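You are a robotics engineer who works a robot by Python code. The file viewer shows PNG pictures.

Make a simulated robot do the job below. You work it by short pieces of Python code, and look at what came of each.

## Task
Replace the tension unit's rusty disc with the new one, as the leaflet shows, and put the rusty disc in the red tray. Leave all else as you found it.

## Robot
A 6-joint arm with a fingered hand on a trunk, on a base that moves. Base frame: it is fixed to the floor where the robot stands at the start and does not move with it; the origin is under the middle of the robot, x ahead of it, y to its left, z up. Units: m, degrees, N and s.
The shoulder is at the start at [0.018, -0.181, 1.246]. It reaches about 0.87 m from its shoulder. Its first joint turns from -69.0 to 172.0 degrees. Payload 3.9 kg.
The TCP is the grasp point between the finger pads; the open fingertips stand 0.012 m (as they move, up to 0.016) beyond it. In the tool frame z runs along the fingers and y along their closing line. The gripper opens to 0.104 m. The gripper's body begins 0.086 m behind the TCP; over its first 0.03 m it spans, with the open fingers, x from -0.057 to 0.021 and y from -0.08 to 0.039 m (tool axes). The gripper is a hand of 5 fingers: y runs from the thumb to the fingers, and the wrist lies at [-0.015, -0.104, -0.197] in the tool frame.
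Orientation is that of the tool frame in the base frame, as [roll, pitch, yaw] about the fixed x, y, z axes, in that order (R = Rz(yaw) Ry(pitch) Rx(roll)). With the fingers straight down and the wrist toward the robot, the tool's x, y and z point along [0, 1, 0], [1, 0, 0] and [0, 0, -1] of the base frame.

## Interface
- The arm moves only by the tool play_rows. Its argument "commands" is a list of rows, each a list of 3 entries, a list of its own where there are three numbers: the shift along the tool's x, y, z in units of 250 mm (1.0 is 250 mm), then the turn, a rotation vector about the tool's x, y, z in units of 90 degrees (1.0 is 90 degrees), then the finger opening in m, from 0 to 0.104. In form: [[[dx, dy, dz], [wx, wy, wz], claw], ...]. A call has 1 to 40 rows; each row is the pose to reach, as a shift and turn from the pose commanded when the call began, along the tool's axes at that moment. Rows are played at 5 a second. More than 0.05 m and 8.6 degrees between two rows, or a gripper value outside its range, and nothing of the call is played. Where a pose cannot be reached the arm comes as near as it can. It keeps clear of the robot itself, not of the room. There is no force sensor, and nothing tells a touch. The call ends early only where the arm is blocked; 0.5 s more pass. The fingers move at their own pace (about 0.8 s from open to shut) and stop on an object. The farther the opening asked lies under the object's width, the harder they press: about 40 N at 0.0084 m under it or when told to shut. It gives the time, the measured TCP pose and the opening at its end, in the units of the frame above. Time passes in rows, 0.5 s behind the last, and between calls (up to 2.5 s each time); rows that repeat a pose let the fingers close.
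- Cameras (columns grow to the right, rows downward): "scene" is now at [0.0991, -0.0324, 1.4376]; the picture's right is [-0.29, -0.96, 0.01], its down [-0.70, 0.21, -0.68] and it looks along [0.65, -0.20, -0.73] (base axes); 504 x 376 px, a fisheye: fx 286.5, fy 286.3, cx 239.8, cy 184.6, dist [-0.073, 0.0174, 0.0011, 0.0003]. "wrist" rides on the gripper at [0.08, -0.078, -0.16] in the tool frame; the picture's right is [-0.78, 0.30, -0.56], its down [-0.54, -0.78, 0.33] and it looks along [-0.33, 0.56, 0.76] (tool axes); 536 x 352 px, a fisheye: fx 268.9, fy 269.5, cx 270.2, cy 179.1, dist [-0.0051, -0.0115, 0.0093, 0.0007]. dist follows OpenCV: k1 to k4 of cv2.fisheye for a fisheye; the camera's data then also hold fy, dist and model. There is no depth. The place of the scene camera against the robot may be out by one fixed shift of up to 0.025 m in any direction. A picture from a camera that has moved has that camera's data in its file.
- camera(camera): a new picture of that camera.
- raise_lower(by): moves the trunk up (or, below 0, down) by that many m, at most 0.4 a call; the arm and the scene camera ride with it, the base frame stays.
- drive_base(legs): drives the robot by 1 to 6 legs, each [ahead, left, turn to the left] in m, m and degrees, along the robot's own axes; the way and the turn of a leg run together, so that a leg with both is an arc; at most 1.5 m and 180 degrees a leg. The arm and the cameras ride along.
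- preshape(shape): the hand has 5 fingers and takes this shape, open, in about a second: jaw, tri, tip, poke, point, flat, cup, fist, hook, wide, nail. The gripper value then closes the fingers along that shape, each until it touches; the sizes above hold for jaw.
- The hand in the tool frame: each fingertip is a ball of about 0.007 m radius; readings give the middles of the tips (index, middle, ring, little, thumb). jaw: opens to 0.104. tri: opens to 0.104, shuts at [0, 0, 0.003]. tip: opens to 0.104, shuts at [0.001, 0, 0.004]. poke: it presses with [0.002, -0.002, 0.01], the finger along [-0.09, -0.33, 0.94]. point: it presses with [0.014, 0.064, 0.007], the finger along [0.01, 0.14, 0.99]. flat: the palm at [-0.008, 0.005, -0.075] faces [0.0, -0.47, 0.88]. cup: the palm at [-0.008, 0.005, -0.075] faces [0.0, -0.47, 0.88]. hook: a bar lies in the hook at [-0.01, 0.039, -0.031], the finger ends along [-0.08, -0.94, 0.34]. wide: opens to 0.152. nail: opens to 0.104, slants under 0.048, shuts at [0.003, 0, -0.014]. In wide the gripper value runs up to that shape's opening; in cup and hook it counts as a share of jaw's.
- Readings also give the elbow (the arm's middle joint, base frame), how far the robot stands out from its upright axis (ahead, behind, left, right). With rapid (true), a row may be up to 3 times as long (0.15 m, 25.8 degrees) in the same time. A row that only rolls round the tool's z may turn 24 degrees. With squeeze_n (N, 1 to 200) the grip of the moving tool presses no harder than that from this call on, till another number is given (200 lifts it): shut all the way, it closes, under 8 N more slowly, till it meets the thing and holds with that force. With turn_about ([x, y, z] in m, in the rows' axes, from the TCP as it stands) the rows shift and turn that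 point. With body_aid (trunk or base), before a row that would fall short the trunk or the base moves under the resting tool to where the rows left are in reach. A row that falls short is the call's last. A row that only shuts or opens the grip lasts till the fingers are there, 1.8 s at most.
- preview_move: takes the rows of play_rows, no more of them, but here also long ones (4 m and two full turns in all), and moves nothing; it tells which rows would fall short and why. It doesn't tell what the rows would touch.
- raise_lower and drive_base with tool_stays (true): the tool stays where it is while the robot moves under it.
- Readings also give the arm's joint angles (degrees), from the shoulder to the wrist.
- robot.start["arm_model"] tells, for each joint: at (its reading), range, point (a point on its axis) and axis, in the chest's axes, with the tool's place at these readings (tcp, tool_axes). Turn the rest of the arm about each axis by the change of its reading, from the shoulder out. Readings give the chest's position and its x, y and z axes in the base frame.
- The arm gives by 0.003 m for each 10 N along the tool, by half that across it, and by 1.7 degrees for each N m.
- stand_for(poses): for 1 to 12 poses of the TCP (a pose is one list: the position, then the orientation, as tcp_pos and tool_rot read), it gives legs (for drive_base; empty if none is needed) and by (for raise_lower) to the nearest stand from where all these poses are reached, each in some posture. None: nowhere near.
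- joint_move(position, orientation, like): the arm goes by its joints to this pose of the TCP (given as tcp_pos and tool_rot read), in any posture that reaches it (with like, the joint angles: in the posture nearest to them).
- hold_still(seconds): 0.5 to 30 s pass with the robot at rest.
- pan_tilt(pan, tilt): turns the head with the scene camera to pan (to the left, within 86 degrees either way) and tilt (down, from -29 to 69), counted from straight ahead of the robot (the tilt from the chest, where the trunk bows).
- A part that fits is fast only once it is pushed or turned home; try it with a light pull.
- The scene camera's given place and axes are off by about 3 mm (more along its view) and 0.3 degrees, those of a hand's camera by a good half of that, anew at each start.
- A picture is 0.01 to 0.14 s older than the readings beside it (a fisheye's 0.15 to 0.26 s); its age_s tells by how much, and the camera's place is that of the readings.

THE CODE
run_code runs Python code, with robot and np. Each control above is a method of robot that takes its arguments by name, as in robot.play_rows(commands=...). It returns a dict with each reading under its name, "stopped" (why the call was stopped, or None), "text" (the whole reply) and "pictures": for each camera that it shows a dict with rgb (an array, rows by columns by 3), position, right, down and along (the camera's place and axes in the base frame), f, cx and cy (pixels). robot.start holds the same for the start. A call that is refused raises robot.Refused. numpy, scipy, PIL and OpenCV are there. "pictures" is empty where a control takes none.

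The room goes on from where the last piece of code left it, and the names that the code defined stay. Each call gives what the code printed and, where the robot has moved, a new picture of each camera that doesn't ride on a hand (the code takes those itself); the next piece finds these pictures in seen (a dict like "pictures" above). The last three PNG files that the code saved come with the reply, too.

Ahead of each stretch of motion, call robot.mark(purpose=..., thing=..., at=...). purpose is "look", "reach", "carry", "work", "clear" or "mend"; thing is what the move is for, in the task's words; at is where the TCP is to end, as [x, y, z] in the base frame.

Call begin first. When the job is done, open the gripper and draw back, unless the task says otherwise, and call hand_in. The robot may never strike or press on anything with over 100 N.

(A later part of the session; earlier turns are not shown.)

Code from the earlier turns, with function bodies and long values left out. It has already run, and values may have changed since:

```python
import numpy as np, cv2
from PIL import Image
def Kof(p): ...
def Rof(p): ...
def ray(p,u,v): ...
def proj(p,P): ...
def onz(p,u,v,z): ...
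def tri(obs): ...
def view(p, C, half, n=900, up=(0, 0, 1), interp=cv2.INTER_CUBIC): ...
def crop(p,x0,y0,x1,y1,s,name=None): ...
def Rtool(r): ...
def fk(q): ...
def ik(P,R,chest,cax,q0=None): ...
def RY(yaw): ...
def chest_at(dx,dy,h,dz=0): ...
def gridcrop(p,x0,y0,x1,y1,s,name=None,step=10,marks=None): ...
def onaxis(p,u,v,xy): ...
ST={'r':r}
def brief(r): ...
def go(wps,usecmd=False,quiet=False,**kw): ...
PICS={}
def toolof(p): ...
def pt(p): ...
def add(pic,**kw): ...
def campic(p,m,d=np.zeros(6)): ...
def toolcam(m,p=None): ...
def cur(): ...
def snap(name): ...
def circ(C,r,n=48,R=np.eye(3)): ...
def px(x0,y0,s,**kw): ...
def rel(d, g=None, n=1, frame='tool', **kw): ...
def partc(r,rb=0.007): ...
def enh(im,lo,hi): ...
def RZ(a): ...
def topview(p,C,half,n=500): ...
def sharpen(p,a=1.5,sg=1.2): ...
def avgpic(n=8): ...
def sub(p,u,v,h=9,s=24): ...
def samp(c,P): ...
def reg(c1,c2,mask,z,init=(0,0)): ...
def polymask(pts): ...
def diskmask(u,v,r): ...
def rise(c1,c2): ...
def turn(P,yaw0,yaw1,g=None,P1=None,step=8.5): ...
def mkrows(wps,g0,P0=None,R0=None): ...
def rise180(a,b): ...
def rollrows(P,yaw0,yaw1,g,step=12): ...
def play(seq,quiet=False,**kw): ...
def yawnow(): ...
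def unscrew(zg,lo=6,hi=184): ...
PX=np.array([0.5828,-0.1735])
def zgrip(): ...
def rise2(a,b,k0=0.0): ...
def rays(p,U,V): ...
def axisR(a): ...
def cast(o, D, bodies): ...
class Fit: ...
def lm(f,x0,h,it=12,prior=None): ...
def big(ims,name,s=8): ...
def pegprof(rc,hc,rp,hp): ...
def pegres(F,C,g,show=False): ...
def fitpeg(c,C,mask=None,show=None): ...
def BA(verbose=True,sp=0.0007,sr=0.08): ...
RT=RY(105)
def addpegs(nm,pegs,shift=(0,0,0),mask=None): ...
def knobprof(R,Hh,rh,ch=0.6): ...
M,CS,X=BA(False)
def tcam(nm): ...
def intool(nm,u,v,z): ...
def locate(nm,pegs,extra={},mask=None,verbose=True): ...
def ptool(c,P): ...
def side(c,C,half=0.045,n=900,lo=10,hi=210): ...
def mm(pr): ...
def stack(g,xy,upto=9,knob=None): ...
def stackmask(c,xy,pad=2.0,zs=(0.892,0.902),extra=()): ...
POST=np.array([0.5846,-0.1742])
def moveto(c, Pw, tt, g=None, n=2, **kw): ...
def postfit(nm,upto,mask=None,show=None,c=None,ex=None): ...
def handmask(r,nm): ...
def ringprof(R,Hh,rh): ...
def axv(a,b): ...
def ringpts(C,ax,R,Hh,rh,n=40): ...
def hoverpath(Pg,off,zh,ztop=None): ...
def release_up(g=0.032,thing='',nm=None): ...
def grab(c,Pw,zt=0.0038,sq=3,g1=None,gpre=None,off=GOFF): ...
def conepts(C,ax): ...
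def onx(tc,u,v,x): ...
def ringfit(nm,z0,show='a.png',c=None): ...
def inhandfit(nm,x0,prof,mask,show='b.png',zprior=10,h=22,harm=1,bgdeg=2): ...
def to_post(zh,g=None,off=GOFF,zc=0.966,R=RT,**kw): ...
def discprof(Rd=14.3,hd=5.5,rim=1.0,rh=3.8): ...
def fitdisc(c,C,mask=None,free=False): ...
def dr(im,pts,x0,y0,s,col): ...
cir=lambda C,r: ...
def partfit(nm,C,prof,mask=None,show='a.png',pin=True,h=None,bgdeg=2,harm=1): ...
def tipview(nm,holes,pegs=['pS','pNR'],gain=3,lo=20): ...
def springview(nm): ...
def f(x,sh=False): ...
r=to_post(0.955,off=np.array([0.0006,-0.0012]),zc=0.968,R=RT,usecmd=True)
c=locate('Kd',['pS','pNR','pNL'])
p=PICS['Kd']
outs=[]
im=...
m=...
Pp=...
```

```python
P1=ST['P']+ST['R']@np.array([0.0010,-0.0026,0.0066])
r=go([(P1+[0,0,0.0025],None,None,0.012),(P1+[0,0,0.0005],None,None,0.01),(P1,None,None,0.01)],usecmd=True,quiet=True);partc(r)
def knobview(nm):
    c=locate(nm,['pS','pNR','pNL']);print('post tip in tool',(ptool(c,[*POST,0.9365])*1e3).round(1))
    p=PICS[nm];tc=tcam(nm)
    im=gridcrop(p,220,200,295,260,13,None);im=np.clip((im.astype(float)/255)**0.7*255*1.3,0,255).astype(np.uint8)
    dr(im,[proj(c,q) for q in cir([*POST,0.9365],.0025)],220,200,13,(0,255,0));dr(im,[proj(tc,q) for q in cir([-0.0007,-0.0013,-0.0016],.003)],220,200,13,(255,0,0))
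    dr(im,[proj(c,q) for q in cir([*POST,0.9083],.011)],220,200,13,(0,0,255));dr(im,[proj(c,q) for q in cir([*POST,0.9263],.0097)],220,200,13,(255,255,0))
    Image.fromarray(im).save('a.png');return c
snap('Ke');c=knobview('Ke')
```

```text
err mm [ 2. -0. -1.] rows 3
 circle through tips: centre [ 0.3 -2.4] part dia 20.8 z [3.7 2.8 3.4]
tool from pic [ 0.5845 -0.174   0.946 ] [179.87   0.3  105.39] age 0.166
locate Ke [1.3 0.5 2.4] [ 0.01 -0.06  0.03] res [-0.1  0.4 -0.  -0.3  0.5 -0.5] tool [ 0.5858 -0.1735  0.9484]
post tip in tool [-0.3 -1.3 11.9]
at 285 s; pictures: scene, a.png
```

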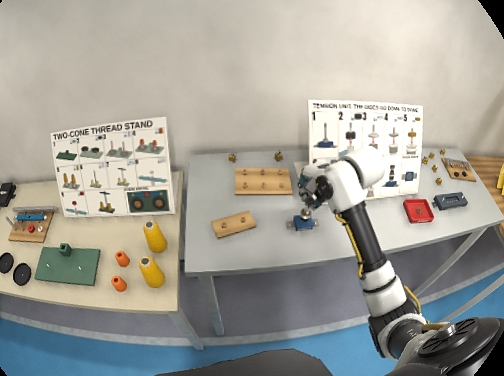

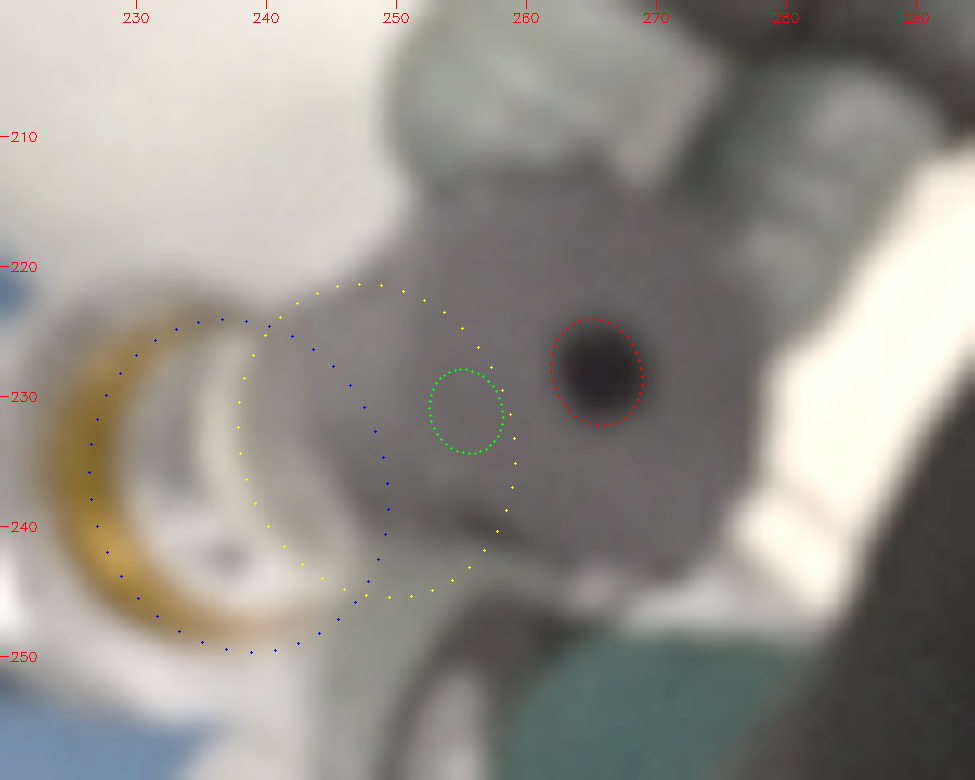

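```python
r=rel([0.0003,0.0,0.0090],None,4);partc(r)
snap('Kf');c=knobview('Kf')
```

```text
t 285.8 tcp [0.5843, -0.1743, 0.9456] rot [179.4, 0.3, 105.4] w 0.0164 stopped None 
 tips [[0.0089, 0.0127, 0.0037], [-0.0092, 0.0121, 0.0028], [-0.025, -0.0056, -0.066], [-0.0362, -0.0064, -0.0712], [-0.0008, -0.0199, 0.0024]] 
 q [11.5, 25.8, 0.0, 114.0, 25.9, -84.8, 5.4] chest [0.0293, 0.0528, 1.287]
 err mm [ 1.2 -0.4  6.2] rows 4
 circle through tips: centre [ 0.3 -2.5] part dia 20.9 z [3.7 2.8 2.4]
tool from pic [ 0.5852 -0.1732  0.9438] [179.37   0.32 105.39] age 0.184
locate Kf [-0.5 -0.4  1.1] [ 0.   -0.03  0.02] res [-0.1  0.4 -0.1 -0.2  0.5 -0.3] tool [ 0.5848 -0.1736  0.945 ]
post tip in tool [-0.5 -0.4  8.5]
at 286 s; pictures: scene, a.png
```

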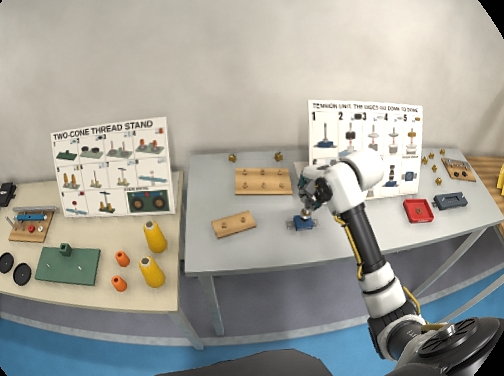

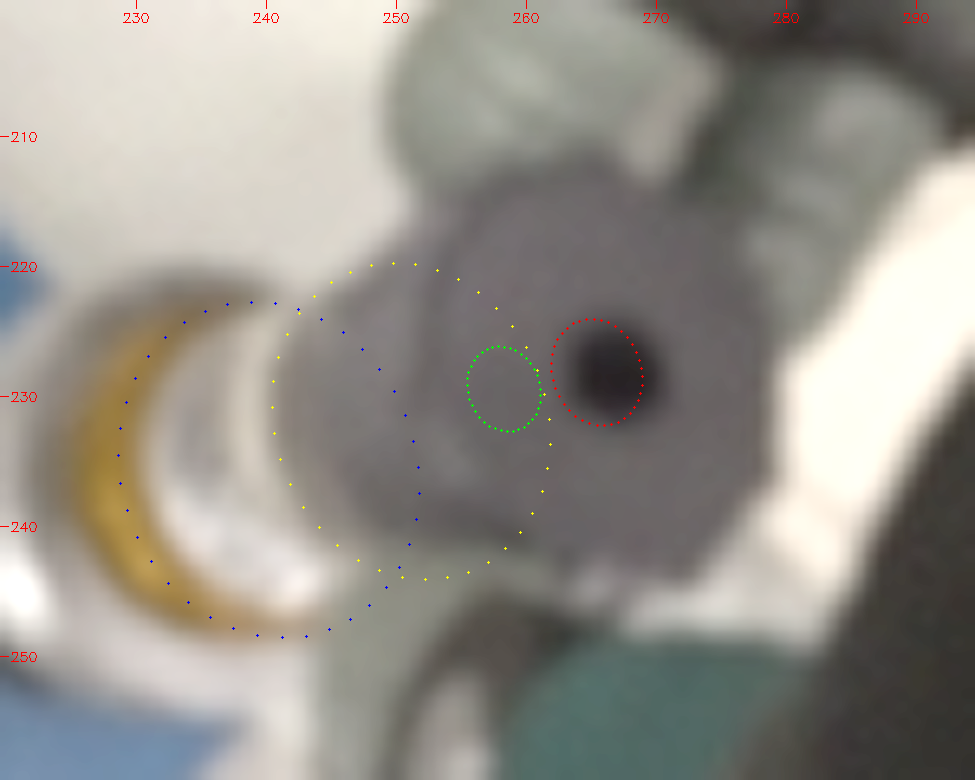

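```python
robot.mark(purpose='mend',thing='knob',at=[0.5835,-0.1730,0.941])
P0=ST['P'].copy();R=ST['R']
r=go([(P0+R@np.array([0.0003,0,-0.0045]),None,None,0.01),(P0+R@np.array([0.0016,0.0003,-0.0040]),None,None,0.0006),(P0+R@np.array([0.0014,0.0003,-0.0025]),None,None,0.001)],usecmd=True);partc(r)
snap('Kg');c=knobview('Kg');print(ST['P'])
```

```text
t 287.3 tcp [0.5843, -0.1742, 0.9454] rot [179.5, 0.4, 105.3] w 0.0158 stopped None 
 tips [[0.0081, 0.0114, 0.0035], [-0.0092, 0.0121, 0.0028], [-0.025, -0.0056, -0.066], [-0.0362, -0.0064, -0.0712], [-0.0008, -0.0199, 0.0024]] 
 q [11.7, 25.4, 0.0, 114.2, 25.5, -85.3, 5.4] chest [0.0297, 0.0523, 1.2869]
 err mm [ 1.3 -1.7  3.5] rows 6
 circle through tips: centre [-1.1 -2.9] part dia 20.0 z [3.5 2.8 2.4]
tool from pic [ 0.584  -0.173   0.9445] [179.53   0.35 105.28] age 0.187
locate Kg [0.4 0.2 1.1] [ 0.01 -0.05  0.05] res [-0.1  0.6  0.  -0.4  0.2 -0.3] tool [ 0.5844 -0.1727  0.9456]
post tip in tool [-1.4 -0.3  9.1]
[ 0.58299396 -0.17245626  0.9419    ]
at 287 s; pictures: scene, a.png
```

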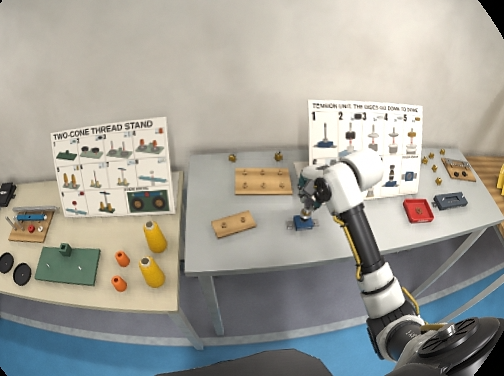

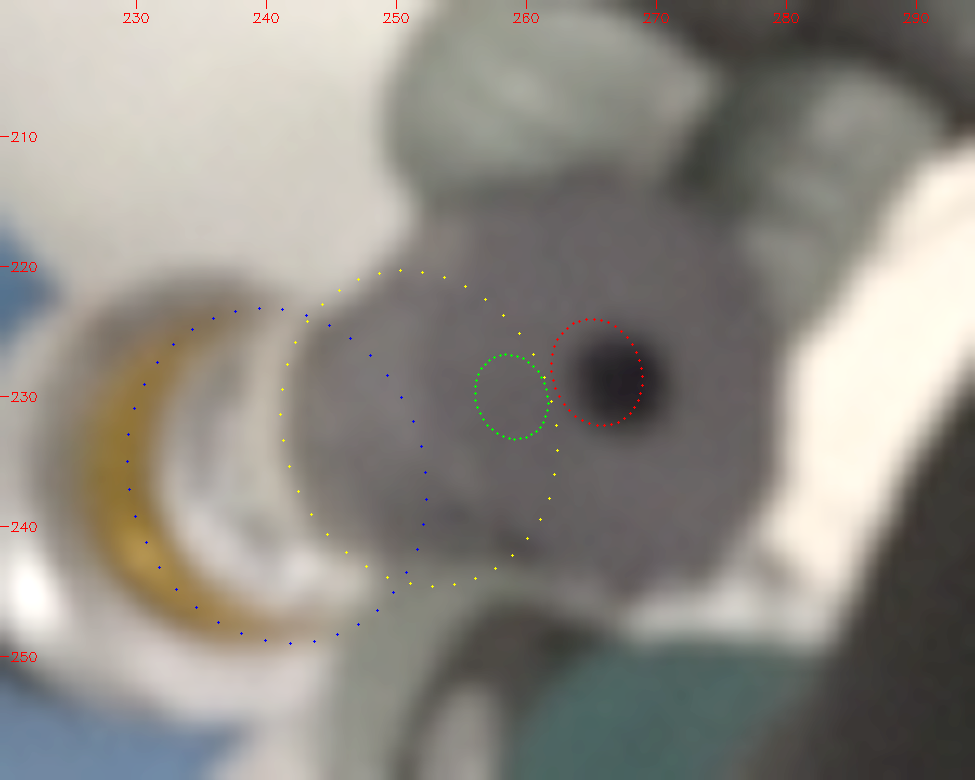

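```python
P0=ST['P'].copy()
r=go([(P0+[0,0,0.0055],None,None,0.003),(P0+[0,0,0.006],None,None,0.01)],usecmd=True);partc(r)
snap('Kh');c=knobview('Kh');print(ST['P'])
```

```text
t 288.1 tcp [0.5842, -0.1737, 0.946] rot [179.8, 0.1, 105.4] w 0.0153 stopped None 
 tips [[0.0086, 0.0125, 0.0042], [-0.0087, 0.012, 0.0039], [-0.025, -0.0056, -0.066], [-0.0362, -0.0064, -0.0712], [-0.0008, -0.0199, 0.0024]] 
 q [11.8, 25.6, 0.0, 114.4, 25.9, -85.7, 5.6] chest [0.031, 0.0527, 1.2864]
 err mm [ 1.2 -1.2 -1.9] rows 3
 circle through tips: centre [ 0.4 -2.7] part dia 20.5 z [4.2 3.9 2.4]
tool from pic [ 0.5828 -0.1735  0.9452] [179.84   0.25 105.4 ] age 0.189
locate Kh [1.7 1.1 1.2] [ 0.01 -0.06  0.03] res [-0.1  0.5 -0.1 -0.4  0.5 -0.4] tool [ 0.5845 -0.1724  0.9464]
post tip in tool [-1.7 -0.4  9.9]
[ 0.58299396 -0.17245626  0.9479    ]
at 288 s; pictures: scene, a.png
```

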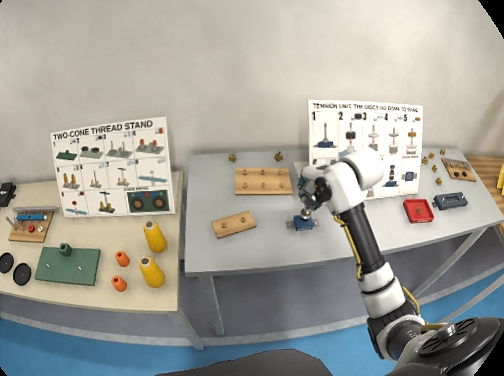

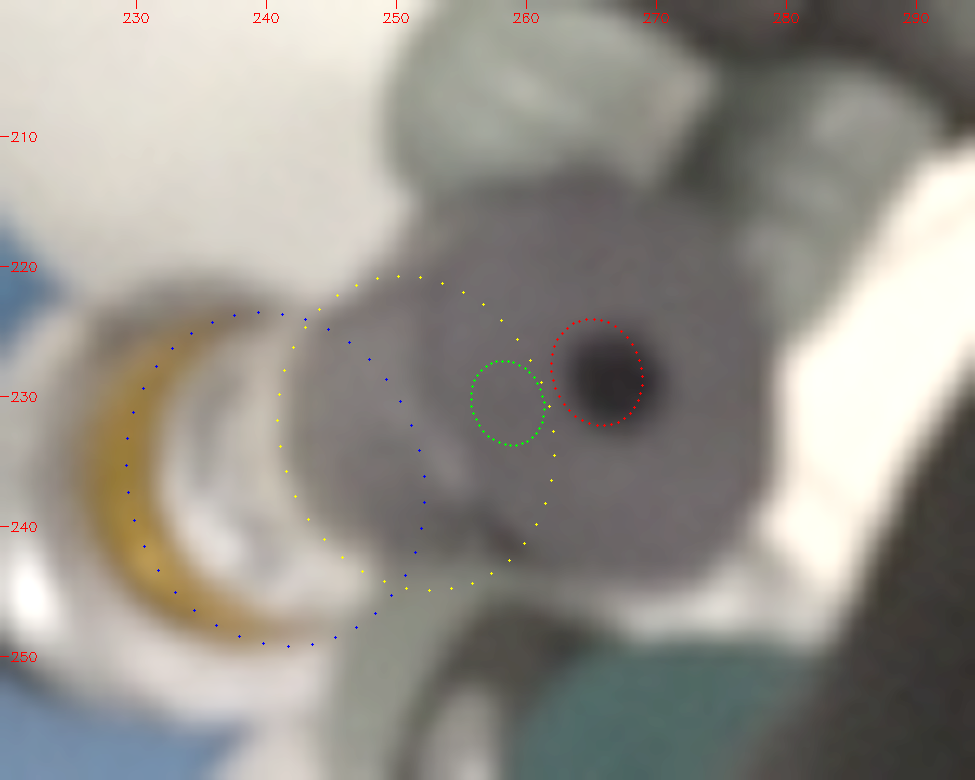

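```python
outs=[]
def holec(nm,u,v):
    g=PICS[nm]['rgb'].astype(float)[...,2];u0,v0=int(round(u)),int(round(v));w=g[v0-6:v0+7,u0-6:u0+7];w=np.clip(np.median(np.r_[w[0],w[-1],w[:,0],w[:,-1]])*0.9-w,0,None)
    yy,xx=np.mgrid[-6:7,-6:7];return u0+(w*xx).sum()/w.sum(),v0+(w*yy).sum()/w.sum()
for nm,uv in [('Kb',(266,225)),('Kc',(265,229)),('Kd',(266,228)),('K1',(261,225)),('V2',(260.5,223.5)),('Kh',(266.5,228.7))]:
    u,v=holec(nm,*uv);print(nm,round(u,1),round(v,1))
    s=9;Mx=np.array([[s,0,-(u-28)*s],[0,s,-(v-21)*s]],float)
    im=cv2.warpAffine(PICS[nm]['rgb'],Mx,(48*s,46*s),flags=cv2.INTER_CUBIC).astype(float)
    ch=(im[...,2]+3)/(im[...,0]+3)
    g=np.clip((ch-0.55)/0.6,0,1)*255 if nm in('Kb','Kc','K1') else np.clip(255-(im.mean(2)-40)*1.8,0,255)
    o=np.dstack([g]*3).astype(np.uint8).copy()
    tc=tcam(nm);T=onz(tc,u,v,-0.0016)
    for dz,col in((0,(255,0,0)),(0.0105,(0,255,0))):
        for q in cir(T+[0,0,dz],0.012):
            a,b=proj(tc,q);cv2.circle(o,(int((a-u+28)*s),int((b-v+21)*s)),1,col,-1)
    cv2.putText(o,nm,(5,20),0,.7,(255,0,0),2);outs.append(o)
Image.fromarray(np.vstack([np.hstack(outs[:3]),np.hstack(outs[3:])])).save('a.png')
```

```text
Kb 266.1 224.0
Kc 265.1 228.7
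Kd 266.0 228.1
K1 260.2 224.1
V2 260.1 223.2
Kh 266.9 228.9
at 288 s; pictures: a.png
```

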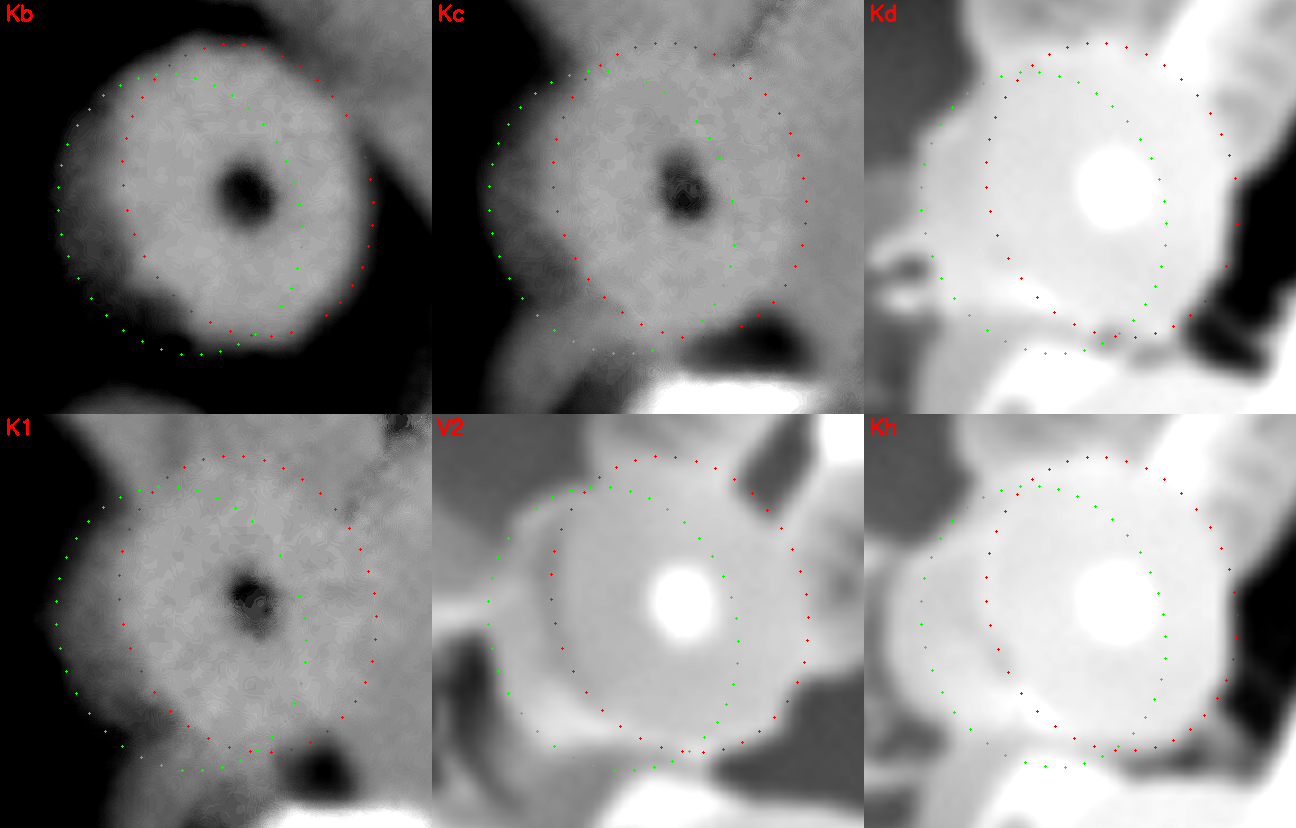

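```python
outs=[]
for nm in ['U1','U811','U1167','U1523','U1701','U1879','V','V2']:
    p=PICS[nm];print(nm,p['r']['tcp_pos'],p['r']['tool_rot'],p['r']['grip_width'],np.round(toolof(p)[0],4))
    im=crop(p,212,200,292,262,5);im=np.clip((im.astype(float)/255)**0.8*255*1.2,0,255).astype(np.uint8);cv2.putText(im,nm,(5,20),0,.7,(255,0,0),2);outs.append(im)
Image.fromarray(np.vstack([np.hstack(outs[:3]),np.hstack(outs[3:6]),np.hstack(outs[6:]+[outs[0]*0])])).save('a.png')
```

```text
U1 [0.5859, -0.1737, 0.9367] [-180.0, 1.0, -175.8] 0.0157 [ 0.5846 -0.1724  0.9374]
U811 [0.586, -0.1722, 0.9388] [179.8, 0.8, -175.7] 0.0166 [ 0.5842 -0.1722  0.9377]
U1167 [0.5858, -0.1749, 0.9386] [179.9, 0.6, -175.9] 0.0167 [ 0.5853 -0.1741  0.938 ]
U1523 [0.5846, -0.173, 0.9411] [180.0, 0.6, -175.7] 0.0167 [ 0.5835 -0.1742  0.9403]
U1701 [0.5845, -0.1731, 0.9411] [179.8, 0.5, -175.7] 0.0186 [ 0.5824 -0.1733  0.9389]
U1879 [0.5841, -0.1713, 0.9454] [-180.0, 1.1, -175.9] 0.0155 [ 0.585  -0.1725  0.946 ]
V [0.5841, -0.1713, 0.9454] [-180.0, 1.1, -175.9] 0.0155 [ 0.585  -0.1725  0.946 ]
V2 [0.5801, -0.1724, 0.9575] [-179.7, 0.1, -176.1] 0.0156 [ 0.5801 -0.1728  0.9559]
at 288 s; pictures: a.png
```

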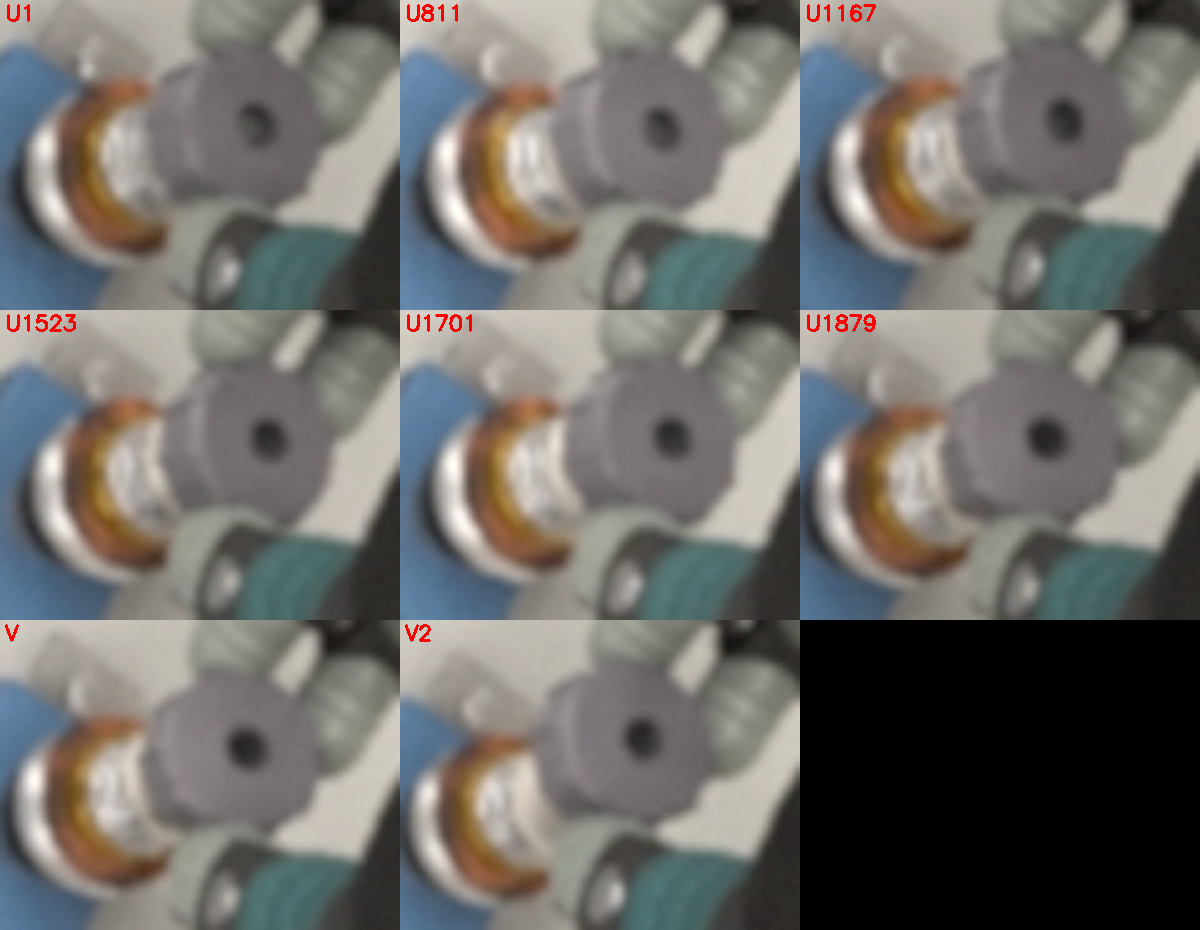

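```python
for nm,uv,z in [('Kd',(266,228),None),('Ke',(265.6,228),None),('Kf',(266.7,228.3),0.947),('Kg',(267,228.8),0.947),('Kh',(266.5,228.7),None)]:
    u,v=holec(nm,*uv);cc=CS[nm];Pt,Rr=cc['tool']
    zz=z or Pt[2]+0.0013
    W=onz(cc,u,v,zz);print(nm,round(u,2),round(v,2),'z',round(zz,4),'knob - post in tool axes',(RT.T@np.r_[W[:2]-POST,0]*1e3).round(2)[:2])
outs=[]
for nm in ['Di','Rh','Wg2','De']:
    if nm not in CS: locate(nm,['pS','pNR'])
    cc=CS[nm];u,v=proj(cc,np.r_[POST,0.9365]);s=22;Mx=np.array([[s,0,-(u-9)*s],[0,s,-(v-7)*s]],float)
    im=cv2.warpAffine(PICS[nm]['rgb'],Mx,(15*s,15*s),flags=cv2.INTER_CUBIC).astype(float);lo,hi=np.percentile(im,[1,99]);o=np.clip((im-lo)/(hi-lo)*255,0,255).astype(np.uint8).copy()
    for dz,col in((0,(0,255,0)),(-0.006,(255,0,0))):
        for q in cir([*POST,0.9365+dz],0.0025):
            a,b=proj(cc,q);cv2.circle(o,(int((a-u+9)*s),int((b-v+7)*s)),1,col,-1)
    outs.append(o)
Image.fromarray(np.hstack(outs)).save('a.png')
```

```text
Kd 266.04 228.07 z 0.9551 knob - post in tool axes [-1.45  2.87]
Ke 266.04 228.15 z 0.9497 knob - post in tool axes [-0.96  0.36]
Kf 266.9 228.32 z 0.947 knob - post in tool axes [-1.13 -0.75]
Kg 267.38 229.04 z 0.947 knob - post in tool axes [-1.08 -0.82]
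Kh 266.85 228.88 z 0.9477 knob - post in tool axes [-0.42 -0.73]
locate Di [-1.4  0.  -0.3] [-0.02  0.01  0.06] res [ 0.   0.4 -0.1 -0.3] tool [ 0.5833 -0.1755  0.9418]
at 288 s; pictures: a.png
```

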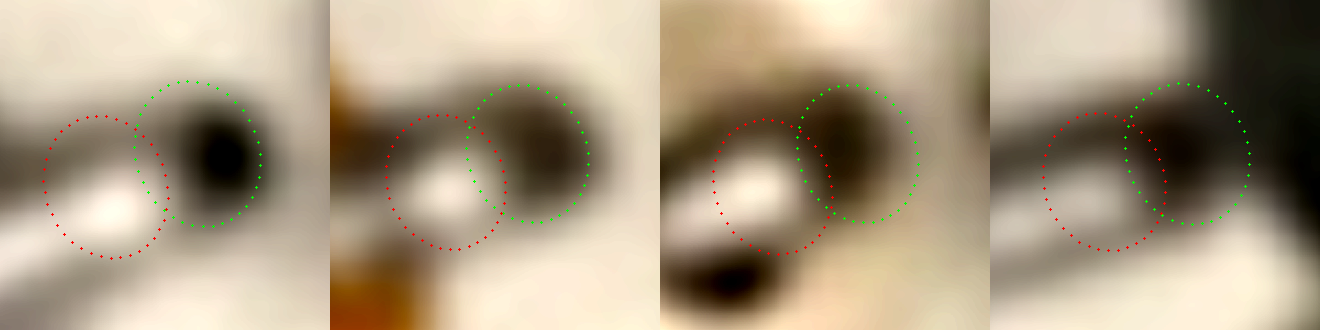

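```python
P0=ST['P'].copy();R=ST['R'];dl=R@np.array([0.0005,0.0007,0])
r=go([(P0+dl+[0,0,0.0005],None,None,0.01),(P0+dl+[0,0,-0.0055],None,None,0.0016)],usecmd=True);partc(r)
def knoboff(nm,z=None):
    u,v=holec(nm,266.5,228.5);u,v=holec(nm,u,v);cc=CS[nm];zz=z or cc['tool'][0][2]+0.0013
    W=onz(cc,u,v,zz);d=(RT.T@np.r_[W[:2]-POST,0]*1e3)[:2];print(nm,'hole',round(u,2),round(v,2),'z',round(zz,4),'knob-post',d.round(2));return d
snap('Ki');c=knobview('Ki');print(ST['P']);knoboff('Ki')
```

```text
t 289.4 tcp [0.585, -0.1725, 0.9418] rot [179.8, 0.2, 105.4] w 0.0147 stopped None 
 tips [[0.0086, 0.0125, 0.0042], [-0.0087, 0.012, 0.0039], [-0.025, -0.0056, -0.066], [-0.0362, -0.0064, -0.0712], [-0.0008, -0.0199, 0.0024]] 
 q [11.8, 25.1, 0.0, 113.8, 25.4, -85.3, 5.1] chest [0.031, 0.0527, 1.2865]
 err mm [ 1.5 -0.7 -0.6] rows 5
 circle through tips: centre [ 0.4 -2.7] part dia 20.5 z [4.2 3.9 2.4]
tool from pic [ 0.5862 -0.173   0.9412] [179.81   0.26 105.38] age 0.192
locate Ki [-0.3  1.6  1.5] [ 0.01 -0.06  0.04] res [-0.2  0.4 -0.  -0.3  0.6 -0.4] tool [ 0.5859 -0.1714  0.9427]
post tip in tool [-2.3 -2.   6.2]
[ 0.5835407  -0.17179212  0.9424    ]
Ki hole 266.28 228.89 z 0.944 knob-post [0.66 0.62]
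at 289 s; pictures: scene, a.png
```

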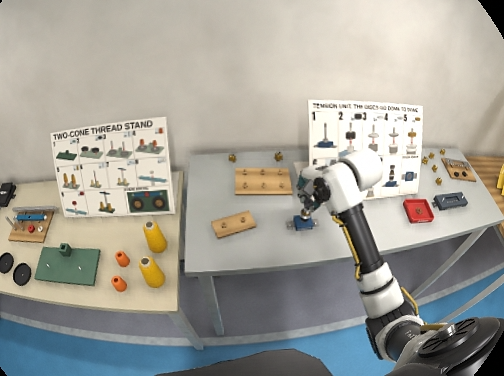

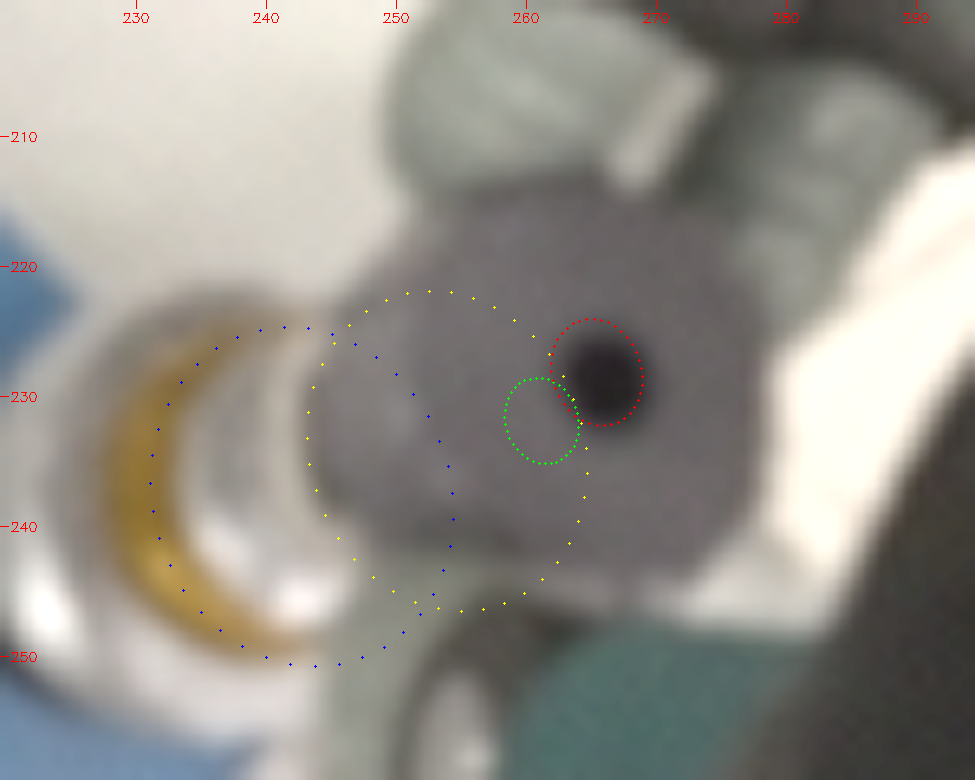

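```python
robot.mark(purpose='work',thing='knob',at=[0.5828,-0.1737,0.938])
P0=ST['P'].copy();R=ST['R']
r=go([(P0+R@np.array([-0.0004,-0.0004,0])+[0,0,-0.0042],None,None,0.0022)],usecmd=True,squeeze_n=15);partc(r)
snap('Kj');c=knobview('Kj');print(ST['P']);knoboff('Kj');print(PX)
```

```text
t 290.1 tcp [0.5854, -0.1727, 0.939] rot [179.7, 0.2, 105.3] w 0.0147 stopped None 
 tips [[0.0086, 0.0125, 0.0042], [-0.0086, 0.0124, 0.0045], [-0.025, -0.0056, -0.066], [-0.0362, -0.0064, -0.0712], [0.0002, -0.0187, 0.003]] 
 q [11.4, 25.0, 0.0, 113.7, 25.2, -84.6, 5.0] chest [0.0314, 0.0523, 1.2865]
 err mm [ 2.1 -0.4  0.8] rows 2
 circle through tips: centre [ 0.1 -1.9] part dia 19.5 z [4.2 4.5 3. ]
tool from pic [ 0.5854 -0.1729  0.9391] [179.7    0.4  105.36] age 0.176
locate Kj [0.5 1.1 0.6] [ 0.01 -0.05  0.03] res [-0.1  0.4 -0.1 -0.2  0.4 -0.5] tool [ 0.5859 -0.1718  0.9396]
post tip in tool [-2.  -1.9  3.1]
[ 0.58325786 -0.17228202  0.9382    ]
Kj hole 266.74 228.4 z 0.9409 knob-post [0.05 1.09]
[ 0.5828 -0.1735]
at 290 s; pictures: scene, a.png
```

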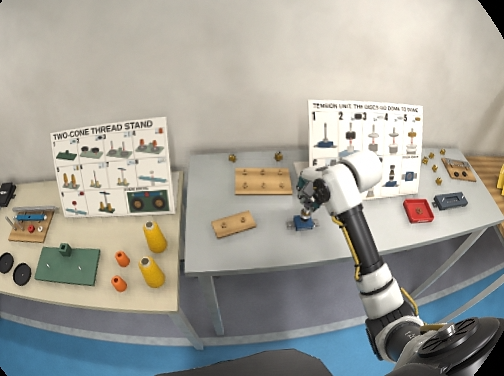

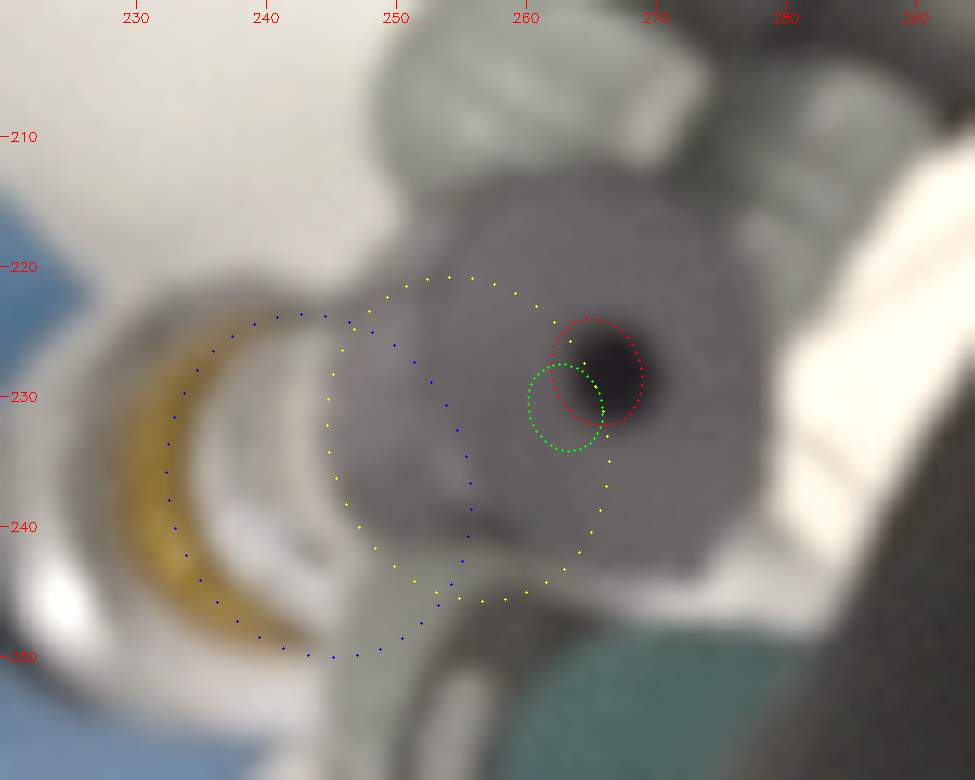

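```python
P0=ST['P'].copy();o=np.array([-0.0018,-0.0014,0]);Pc=P0+RY(105)@o
seq=[]
for i in range(1,13):
    y=105-99*i/12;seq.append((Pc-RY(y)@o+[0,0,-0.0005*i/12],RY(y),0.0))
r=play(seq,squeeze_n=15);partc(r);CW=[99]
snap('T99');print(np.allclose(RY(105),RT))
def tview(nms,name='a.png',s=6):
    outs=[]
    for nm in nms:
        im=crop(PICS[nm],218,198,292,258,s);im=np.clip((im.astype(float)/255)**0.75*255*1.25,0,255).astype(np.uint8);cv2.putText(im,nm,(5,20),0,.7,(255,0,0),2);outs.append(im)
    while len(outs)%3: outs.append(outs[0]*0)
    Image.fromarray(np.vstack([np.hstack(outs[i:i+3]) for i in range(0,len(outs),3)])).save(name)
tview(['Kj','T99'])
```

```text
t 292.8 tcp [0.5839, -0.1761, 0.9391] [-179.9, -0.3, 6.6] w 0.0148 err mm [-0.4 -0.5  1.4]
 circle through tips: centre [-1.5 -2.8] part dia 20.2 z [4.2 4.3 3.4]
tool from pic [ 0.5846 -0.1771  0.9383] [-179.93   -0.19    6.68] age 0.165
True
at 293 s; pictures: scene, a.png
```

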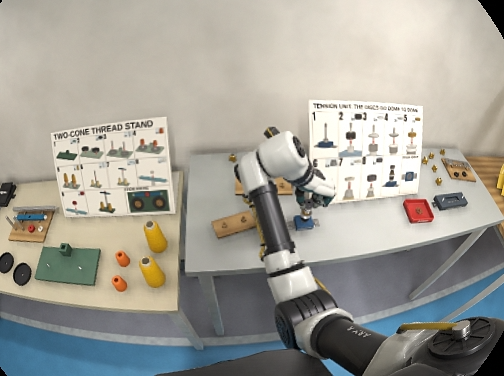

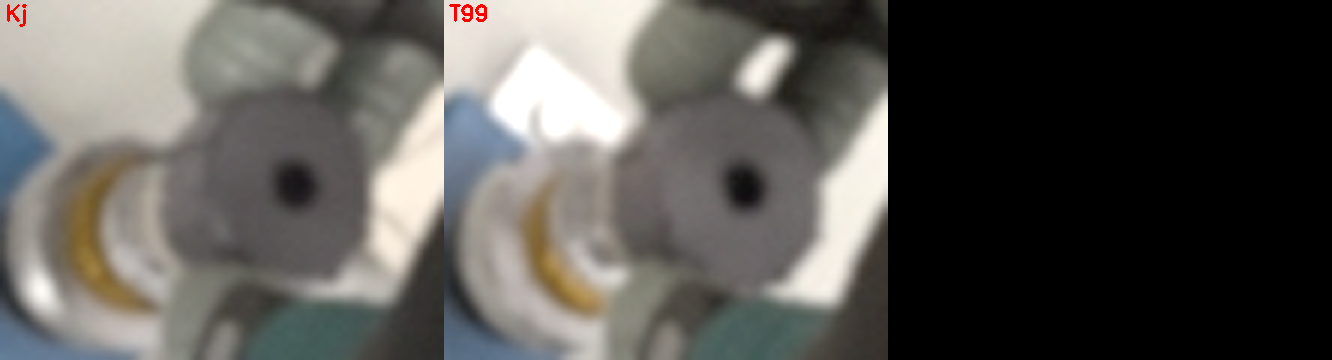

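```python
def screw(zg,pull=0.0,press=0.0008,hi=184,lo=6,sq=15):
    y0=yawnow();P=np.r_[PX,zg];Pp=P-[0,0,press]
    seq=[(ST['P'].copy(),RY(y0),0.034)]
    y1=y0+8;seq+=[(P,RY(y1),0.034)]+rollrows(P,y1,hi,0.034,14.5)+[(P,RY(hi),0.0)]+[(Pp,RY(hi-8),0.0)]+rollrows(Pp,hi-8,lo,0.0,12.2)
    if pull: seq+=[(P+[0,0,pull],RY(lo),0.0)]
    r=play(seq,squeeze_n=sq);partc(r);CW[0]+=hi-lo;print('total',CW[0]);nm='T%d'%CW[0];snap(nm);return r,nm
print(yawnow())
r,nm=screw(0.9394,pull=0.004)
tview(['T99',nm])
```

```text
6.000000000000001
t 301.0 tcp [0.5824, -0.1727, 0.9396] [179.8, -0.2, 6.4] w 0.0147 err mm [-0.4  0.8 -3.8]
 circle through tips: centre [1.  0.6] part dia 19.9 z [5.2 3.  3.3]
total 277
tool from pic [ 0.584  -0.1754  0.9373] [ 1.798e+02 -1.200e-01  6.470e+00] age 0.165
at 301 s; pictures: scene, a.png
```

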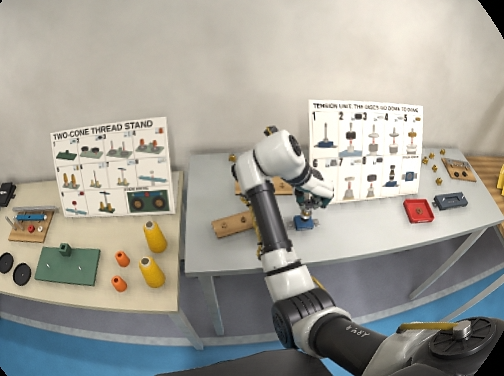

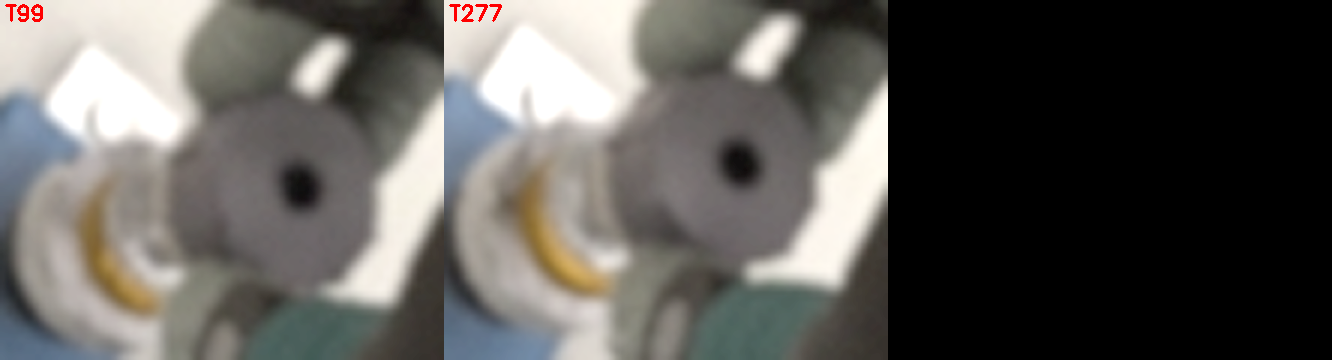

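```python
def screw(zg,pull=0.0,press=0.0005,hi=184,lo=6,sq=15):
    y0=yawnow();P=np.r_[PX,zg];Pp=P-[0,0,press]
    seq=[(P,RY(y0),0.0)] if ST['P'][2]>zg+0.002 else []
    seq+=[(P,RY(y0),0.034)]+rollrows(P,y0,hi,0.034,14.9)+[(P,RY(hi),0.0)]+[(Pp,RY(hi-8),0.0)]+rollrows(Pp,hi-8,lo,0.0,12.2)
    if pull: seq+=[(P+[0,0,pull],RY(lo),0.0)]
    r=play(seq,squeeze_n=sq);partc(r);CW[0]+=hi-lo;print('total',CW[0]);nm='T%d'%CW[0];snap(nm);return r,nm
nms=['T99','T277']
for zg in (0.9389,0.9385,0.9381,0.9377):
    r,nm=screw(zg);nms.append(nm)
    if r['stopped']: break
tview(nms)
```

```text
t 309.1 tcp [0.5804, -0.1719, 0.9369] [-180.0, -0.3, 6.5] w 0.0164 err mm [-2.4  1.6 -1.5]
 circle through tips: centre [1.3 0.5] part dia 19.7 z [4.3 2.9 3.3]
total 455
tool from pic [ 0.5815 -0.1748  0.9373] [179.92  -0.23   6.49] age 0.182
t 316.8 tcp [0.5836, -0.1737, 0.9385] [179.9, -0.4, 6.4] w 0.0177 err mm [ 0.8 -0.2  0.5]
 circle through tips: centre [ 0.4 -1. ] part dia 20.6 z [3.8 2.5 3. ]
total 633
tool from pic [ 0.5837 -0.175   0.9374] [179.88  -0.27   6.39] age 0.164
t 324.9 tcp [0.5833, -0.1733, 0.9381] [180.0, -0.5, 6.1] w 0.0184 err mm [0.5 0.2 0.5]
 circle through tips: centre [-0.5  0.2] part dia 20.9 z [4.6 2.8 2.3]
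total 811
tool from pic [ 0.5843 -0.1747  0.9355] [179.96  -0.44   5.99] age 0.164
t 333.1 tcp [0.5828, -0.1746, 0.9365] [179.9, -0.2, 6.4] w 0.0155 err mm [ 0.  -1.1 -0.7]
 circle through tips: centre [ 0.1 -1. ] part dia 20.6 z [4.  3.8 3.7]
total 989
tool from pic [ 0.585  -0.1749  0.9352] [179.91  -0.33   6.33] age 0.164
at 333 s; pictures: scene, a.png
```

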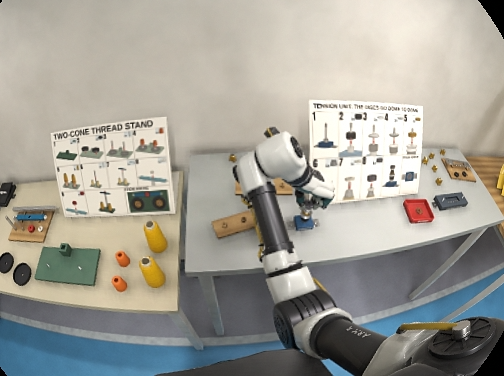

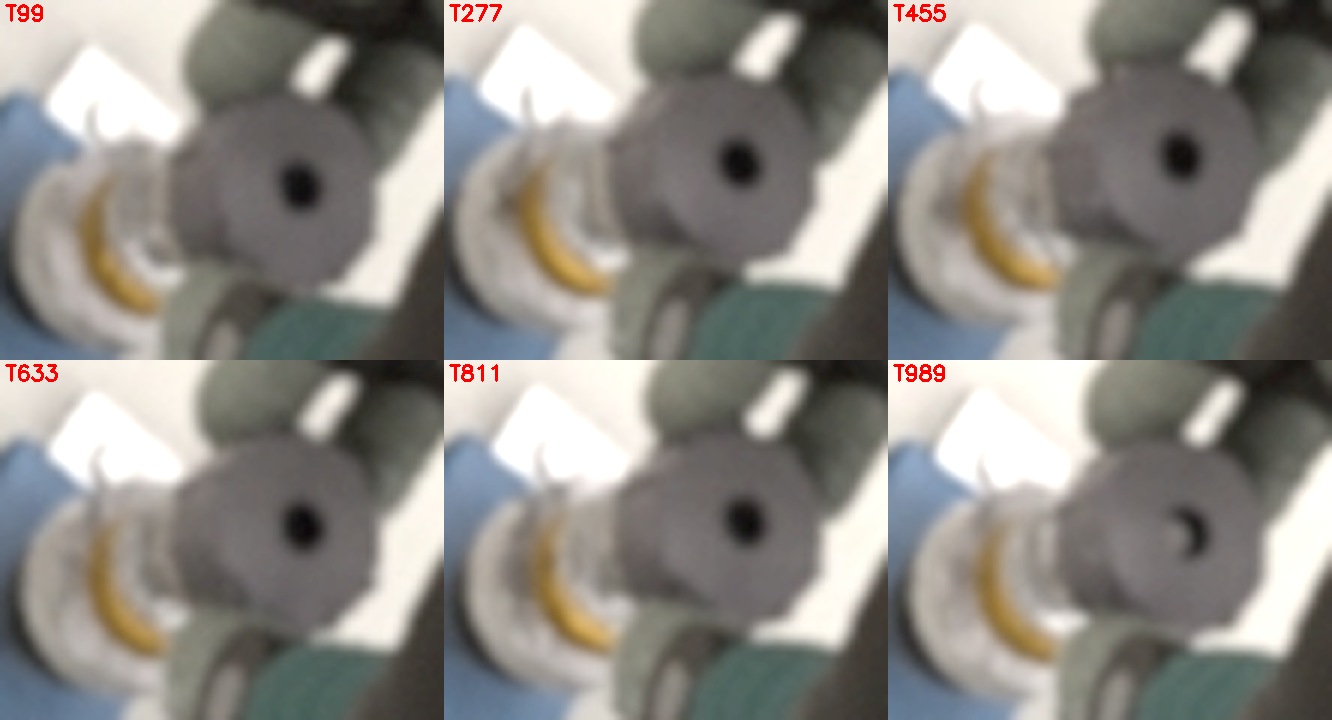

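```python
nms=['T811','T989']
for zg in (0.9372,0.9368,0.9364,0.9360):
    r,nm=screw(zg);nms.append(nm)
    if r['stopped']: break
tview(nms)
```

```text
t 341.4 tcp [0.5837, -0.1731, 0.9361] [179.9, -0.4, 6.3] w 0.0173 err mm [ 0.9  0.4 -0.6]
 circle through tips: centre [-0.5 -0.5] part dia 21.6 z [4.5 3.7 3.7]
total 1167
tool from pic [ 0.5855 -0.175   0.9358] [179.73  -0.34   6.19] age 0.181
t 349.4 tcp [0.5836, -0.1736, 0.9347] [179.9, -0.3, 6.4] w 0.0173 err mm [ 0.8 -0.1 -1.6]
 circle through tips: centre [-0.2  0. ] part dia 20.3 z [4.5 2.5 2.4]
total 1345
tool from pic [ 0.5836 -0.1743  0.9346] [179.89  -0.27   6.3 ] age 0.181
t 357.3 tcp [0.5836, -0.1733, 0.9345] [179.8, -0.6, 6.0] w 0.0177 err mm [ 0.8  0.2 -1.4]
 circle through tips: centre [2.2 0.2] part dia 21.1 z [3.7 2.6 2.4]
total 1523
tool from pic [ 0.5836 -0.174   0.9343] [179.74  -0.54   6.08] age 0.163
t 365.4 tcp [0.5821, -0.1734, 0.9353] [180.0, -0.4, 6.2] w 0.0168 err mm [-0.7  0.1 -0.2]
 circle through tips: centre [ 1.7 -0.6] part dia 20.6 z [4.  3.1 3.1]
total 1701
tool from pic [ 0.5823 -0.1759  0.9338] [180.    -0.18   6.23] age 0.163
at 365 s; pictures: scene, a.png
```

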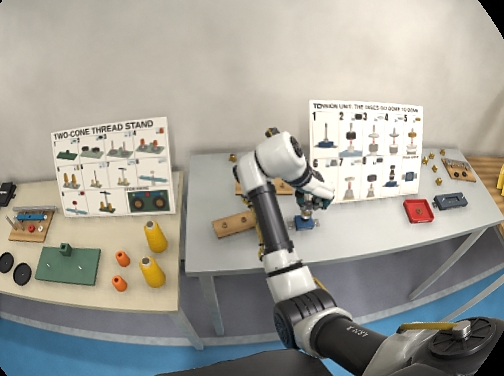

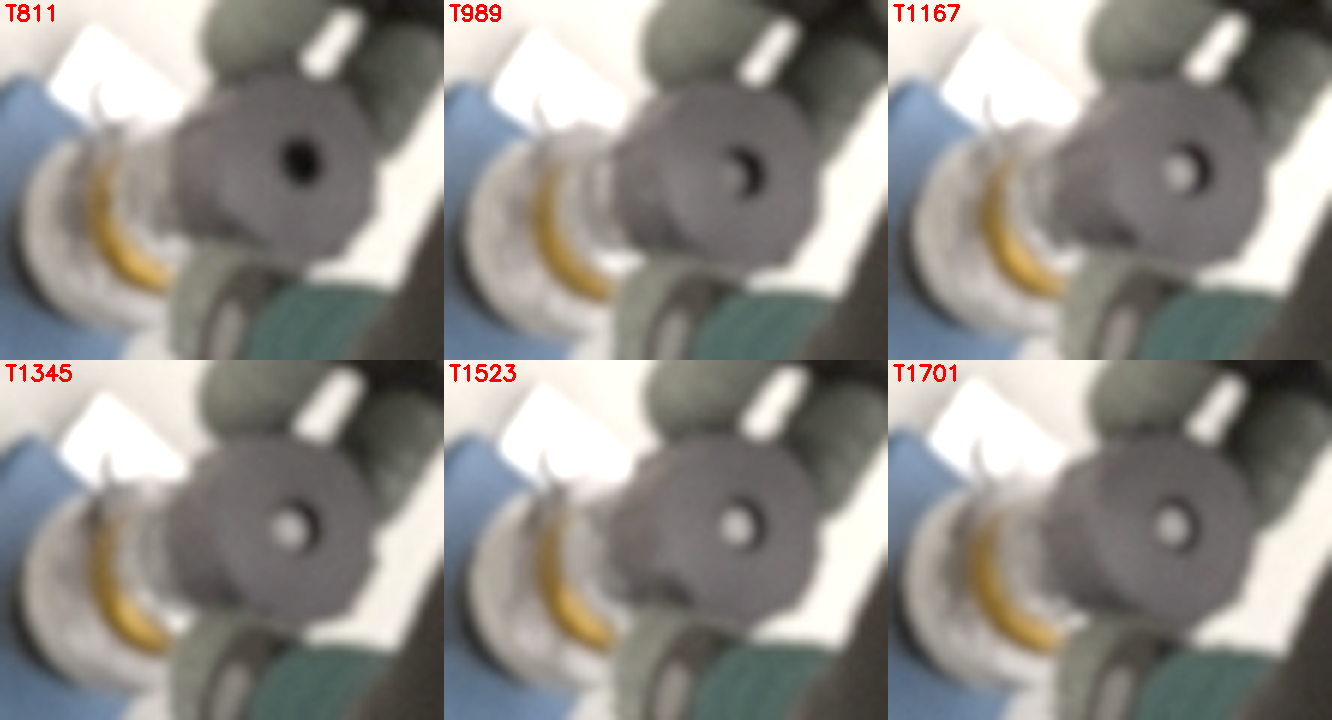

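```python
zg=0.9356;P=np.r_[PX,zg];y0=yawnow()
r=play([(P,RY(y0),0.034)]+rollrows(P,y0,184,0.034,14.9)+[(P,RY(184),0.0)],squeeze_n=15);partc(r);snap('G0');print(r['fingertips'])
r=play(rollrows(P,184,95,0.0,11.2));partc(r);snap('G1');print(r['fingertips']);CW[0]+=89
tview(['G0','G1'],s=8)
```

```text
t 370.7 tcp [0.5851, -0.1733, 0.935] [179.8, 0.2, -175.7] w 0.0178 err mm [ 2.3  0.2 -0.6]
 circle through tips: centre [ 0.2 -0.2] part dia 21.5 z [3.8 4.  3.3]
tool from pic [ 0.5838 -0.1746  0.9352] [ 179.73    0.34 -175.68] age 0.191
[[0.0076, 0.0159, 0.0038], [-0.009, 0.015, 0.004], [-0.0249, -0.0069, -0.0605], [-0.0358, -0.0067, -0.0667], [0.0005, -0.018, 0.0033]]
t 372.9 tcp [0.5838, -0.174, 0.9347] [179.7, -0.1, 95.2] w 0.0177 err mm [ 1.  -0.5 -0.9]
 circle through tips: centre [-0.3 -1.1] part dia 21.4 z [4.3 4.2 3.3]
tool from pic [ 0.5833 -0.1734  0.933 ] [ 1.797e+02 -5.000e-02  9.503e+01] age 0.178
[[0.0077, 0.0147, 0.0043], [-0.0097, 0.0139, 0.0042], [-0.0253, -0.0039, -0.0653], [-0.037, -0.0054, -0.0694], [-0.0016, -0.0187, 0.0033]]
at 373 s; pictures: scene, a.png
```

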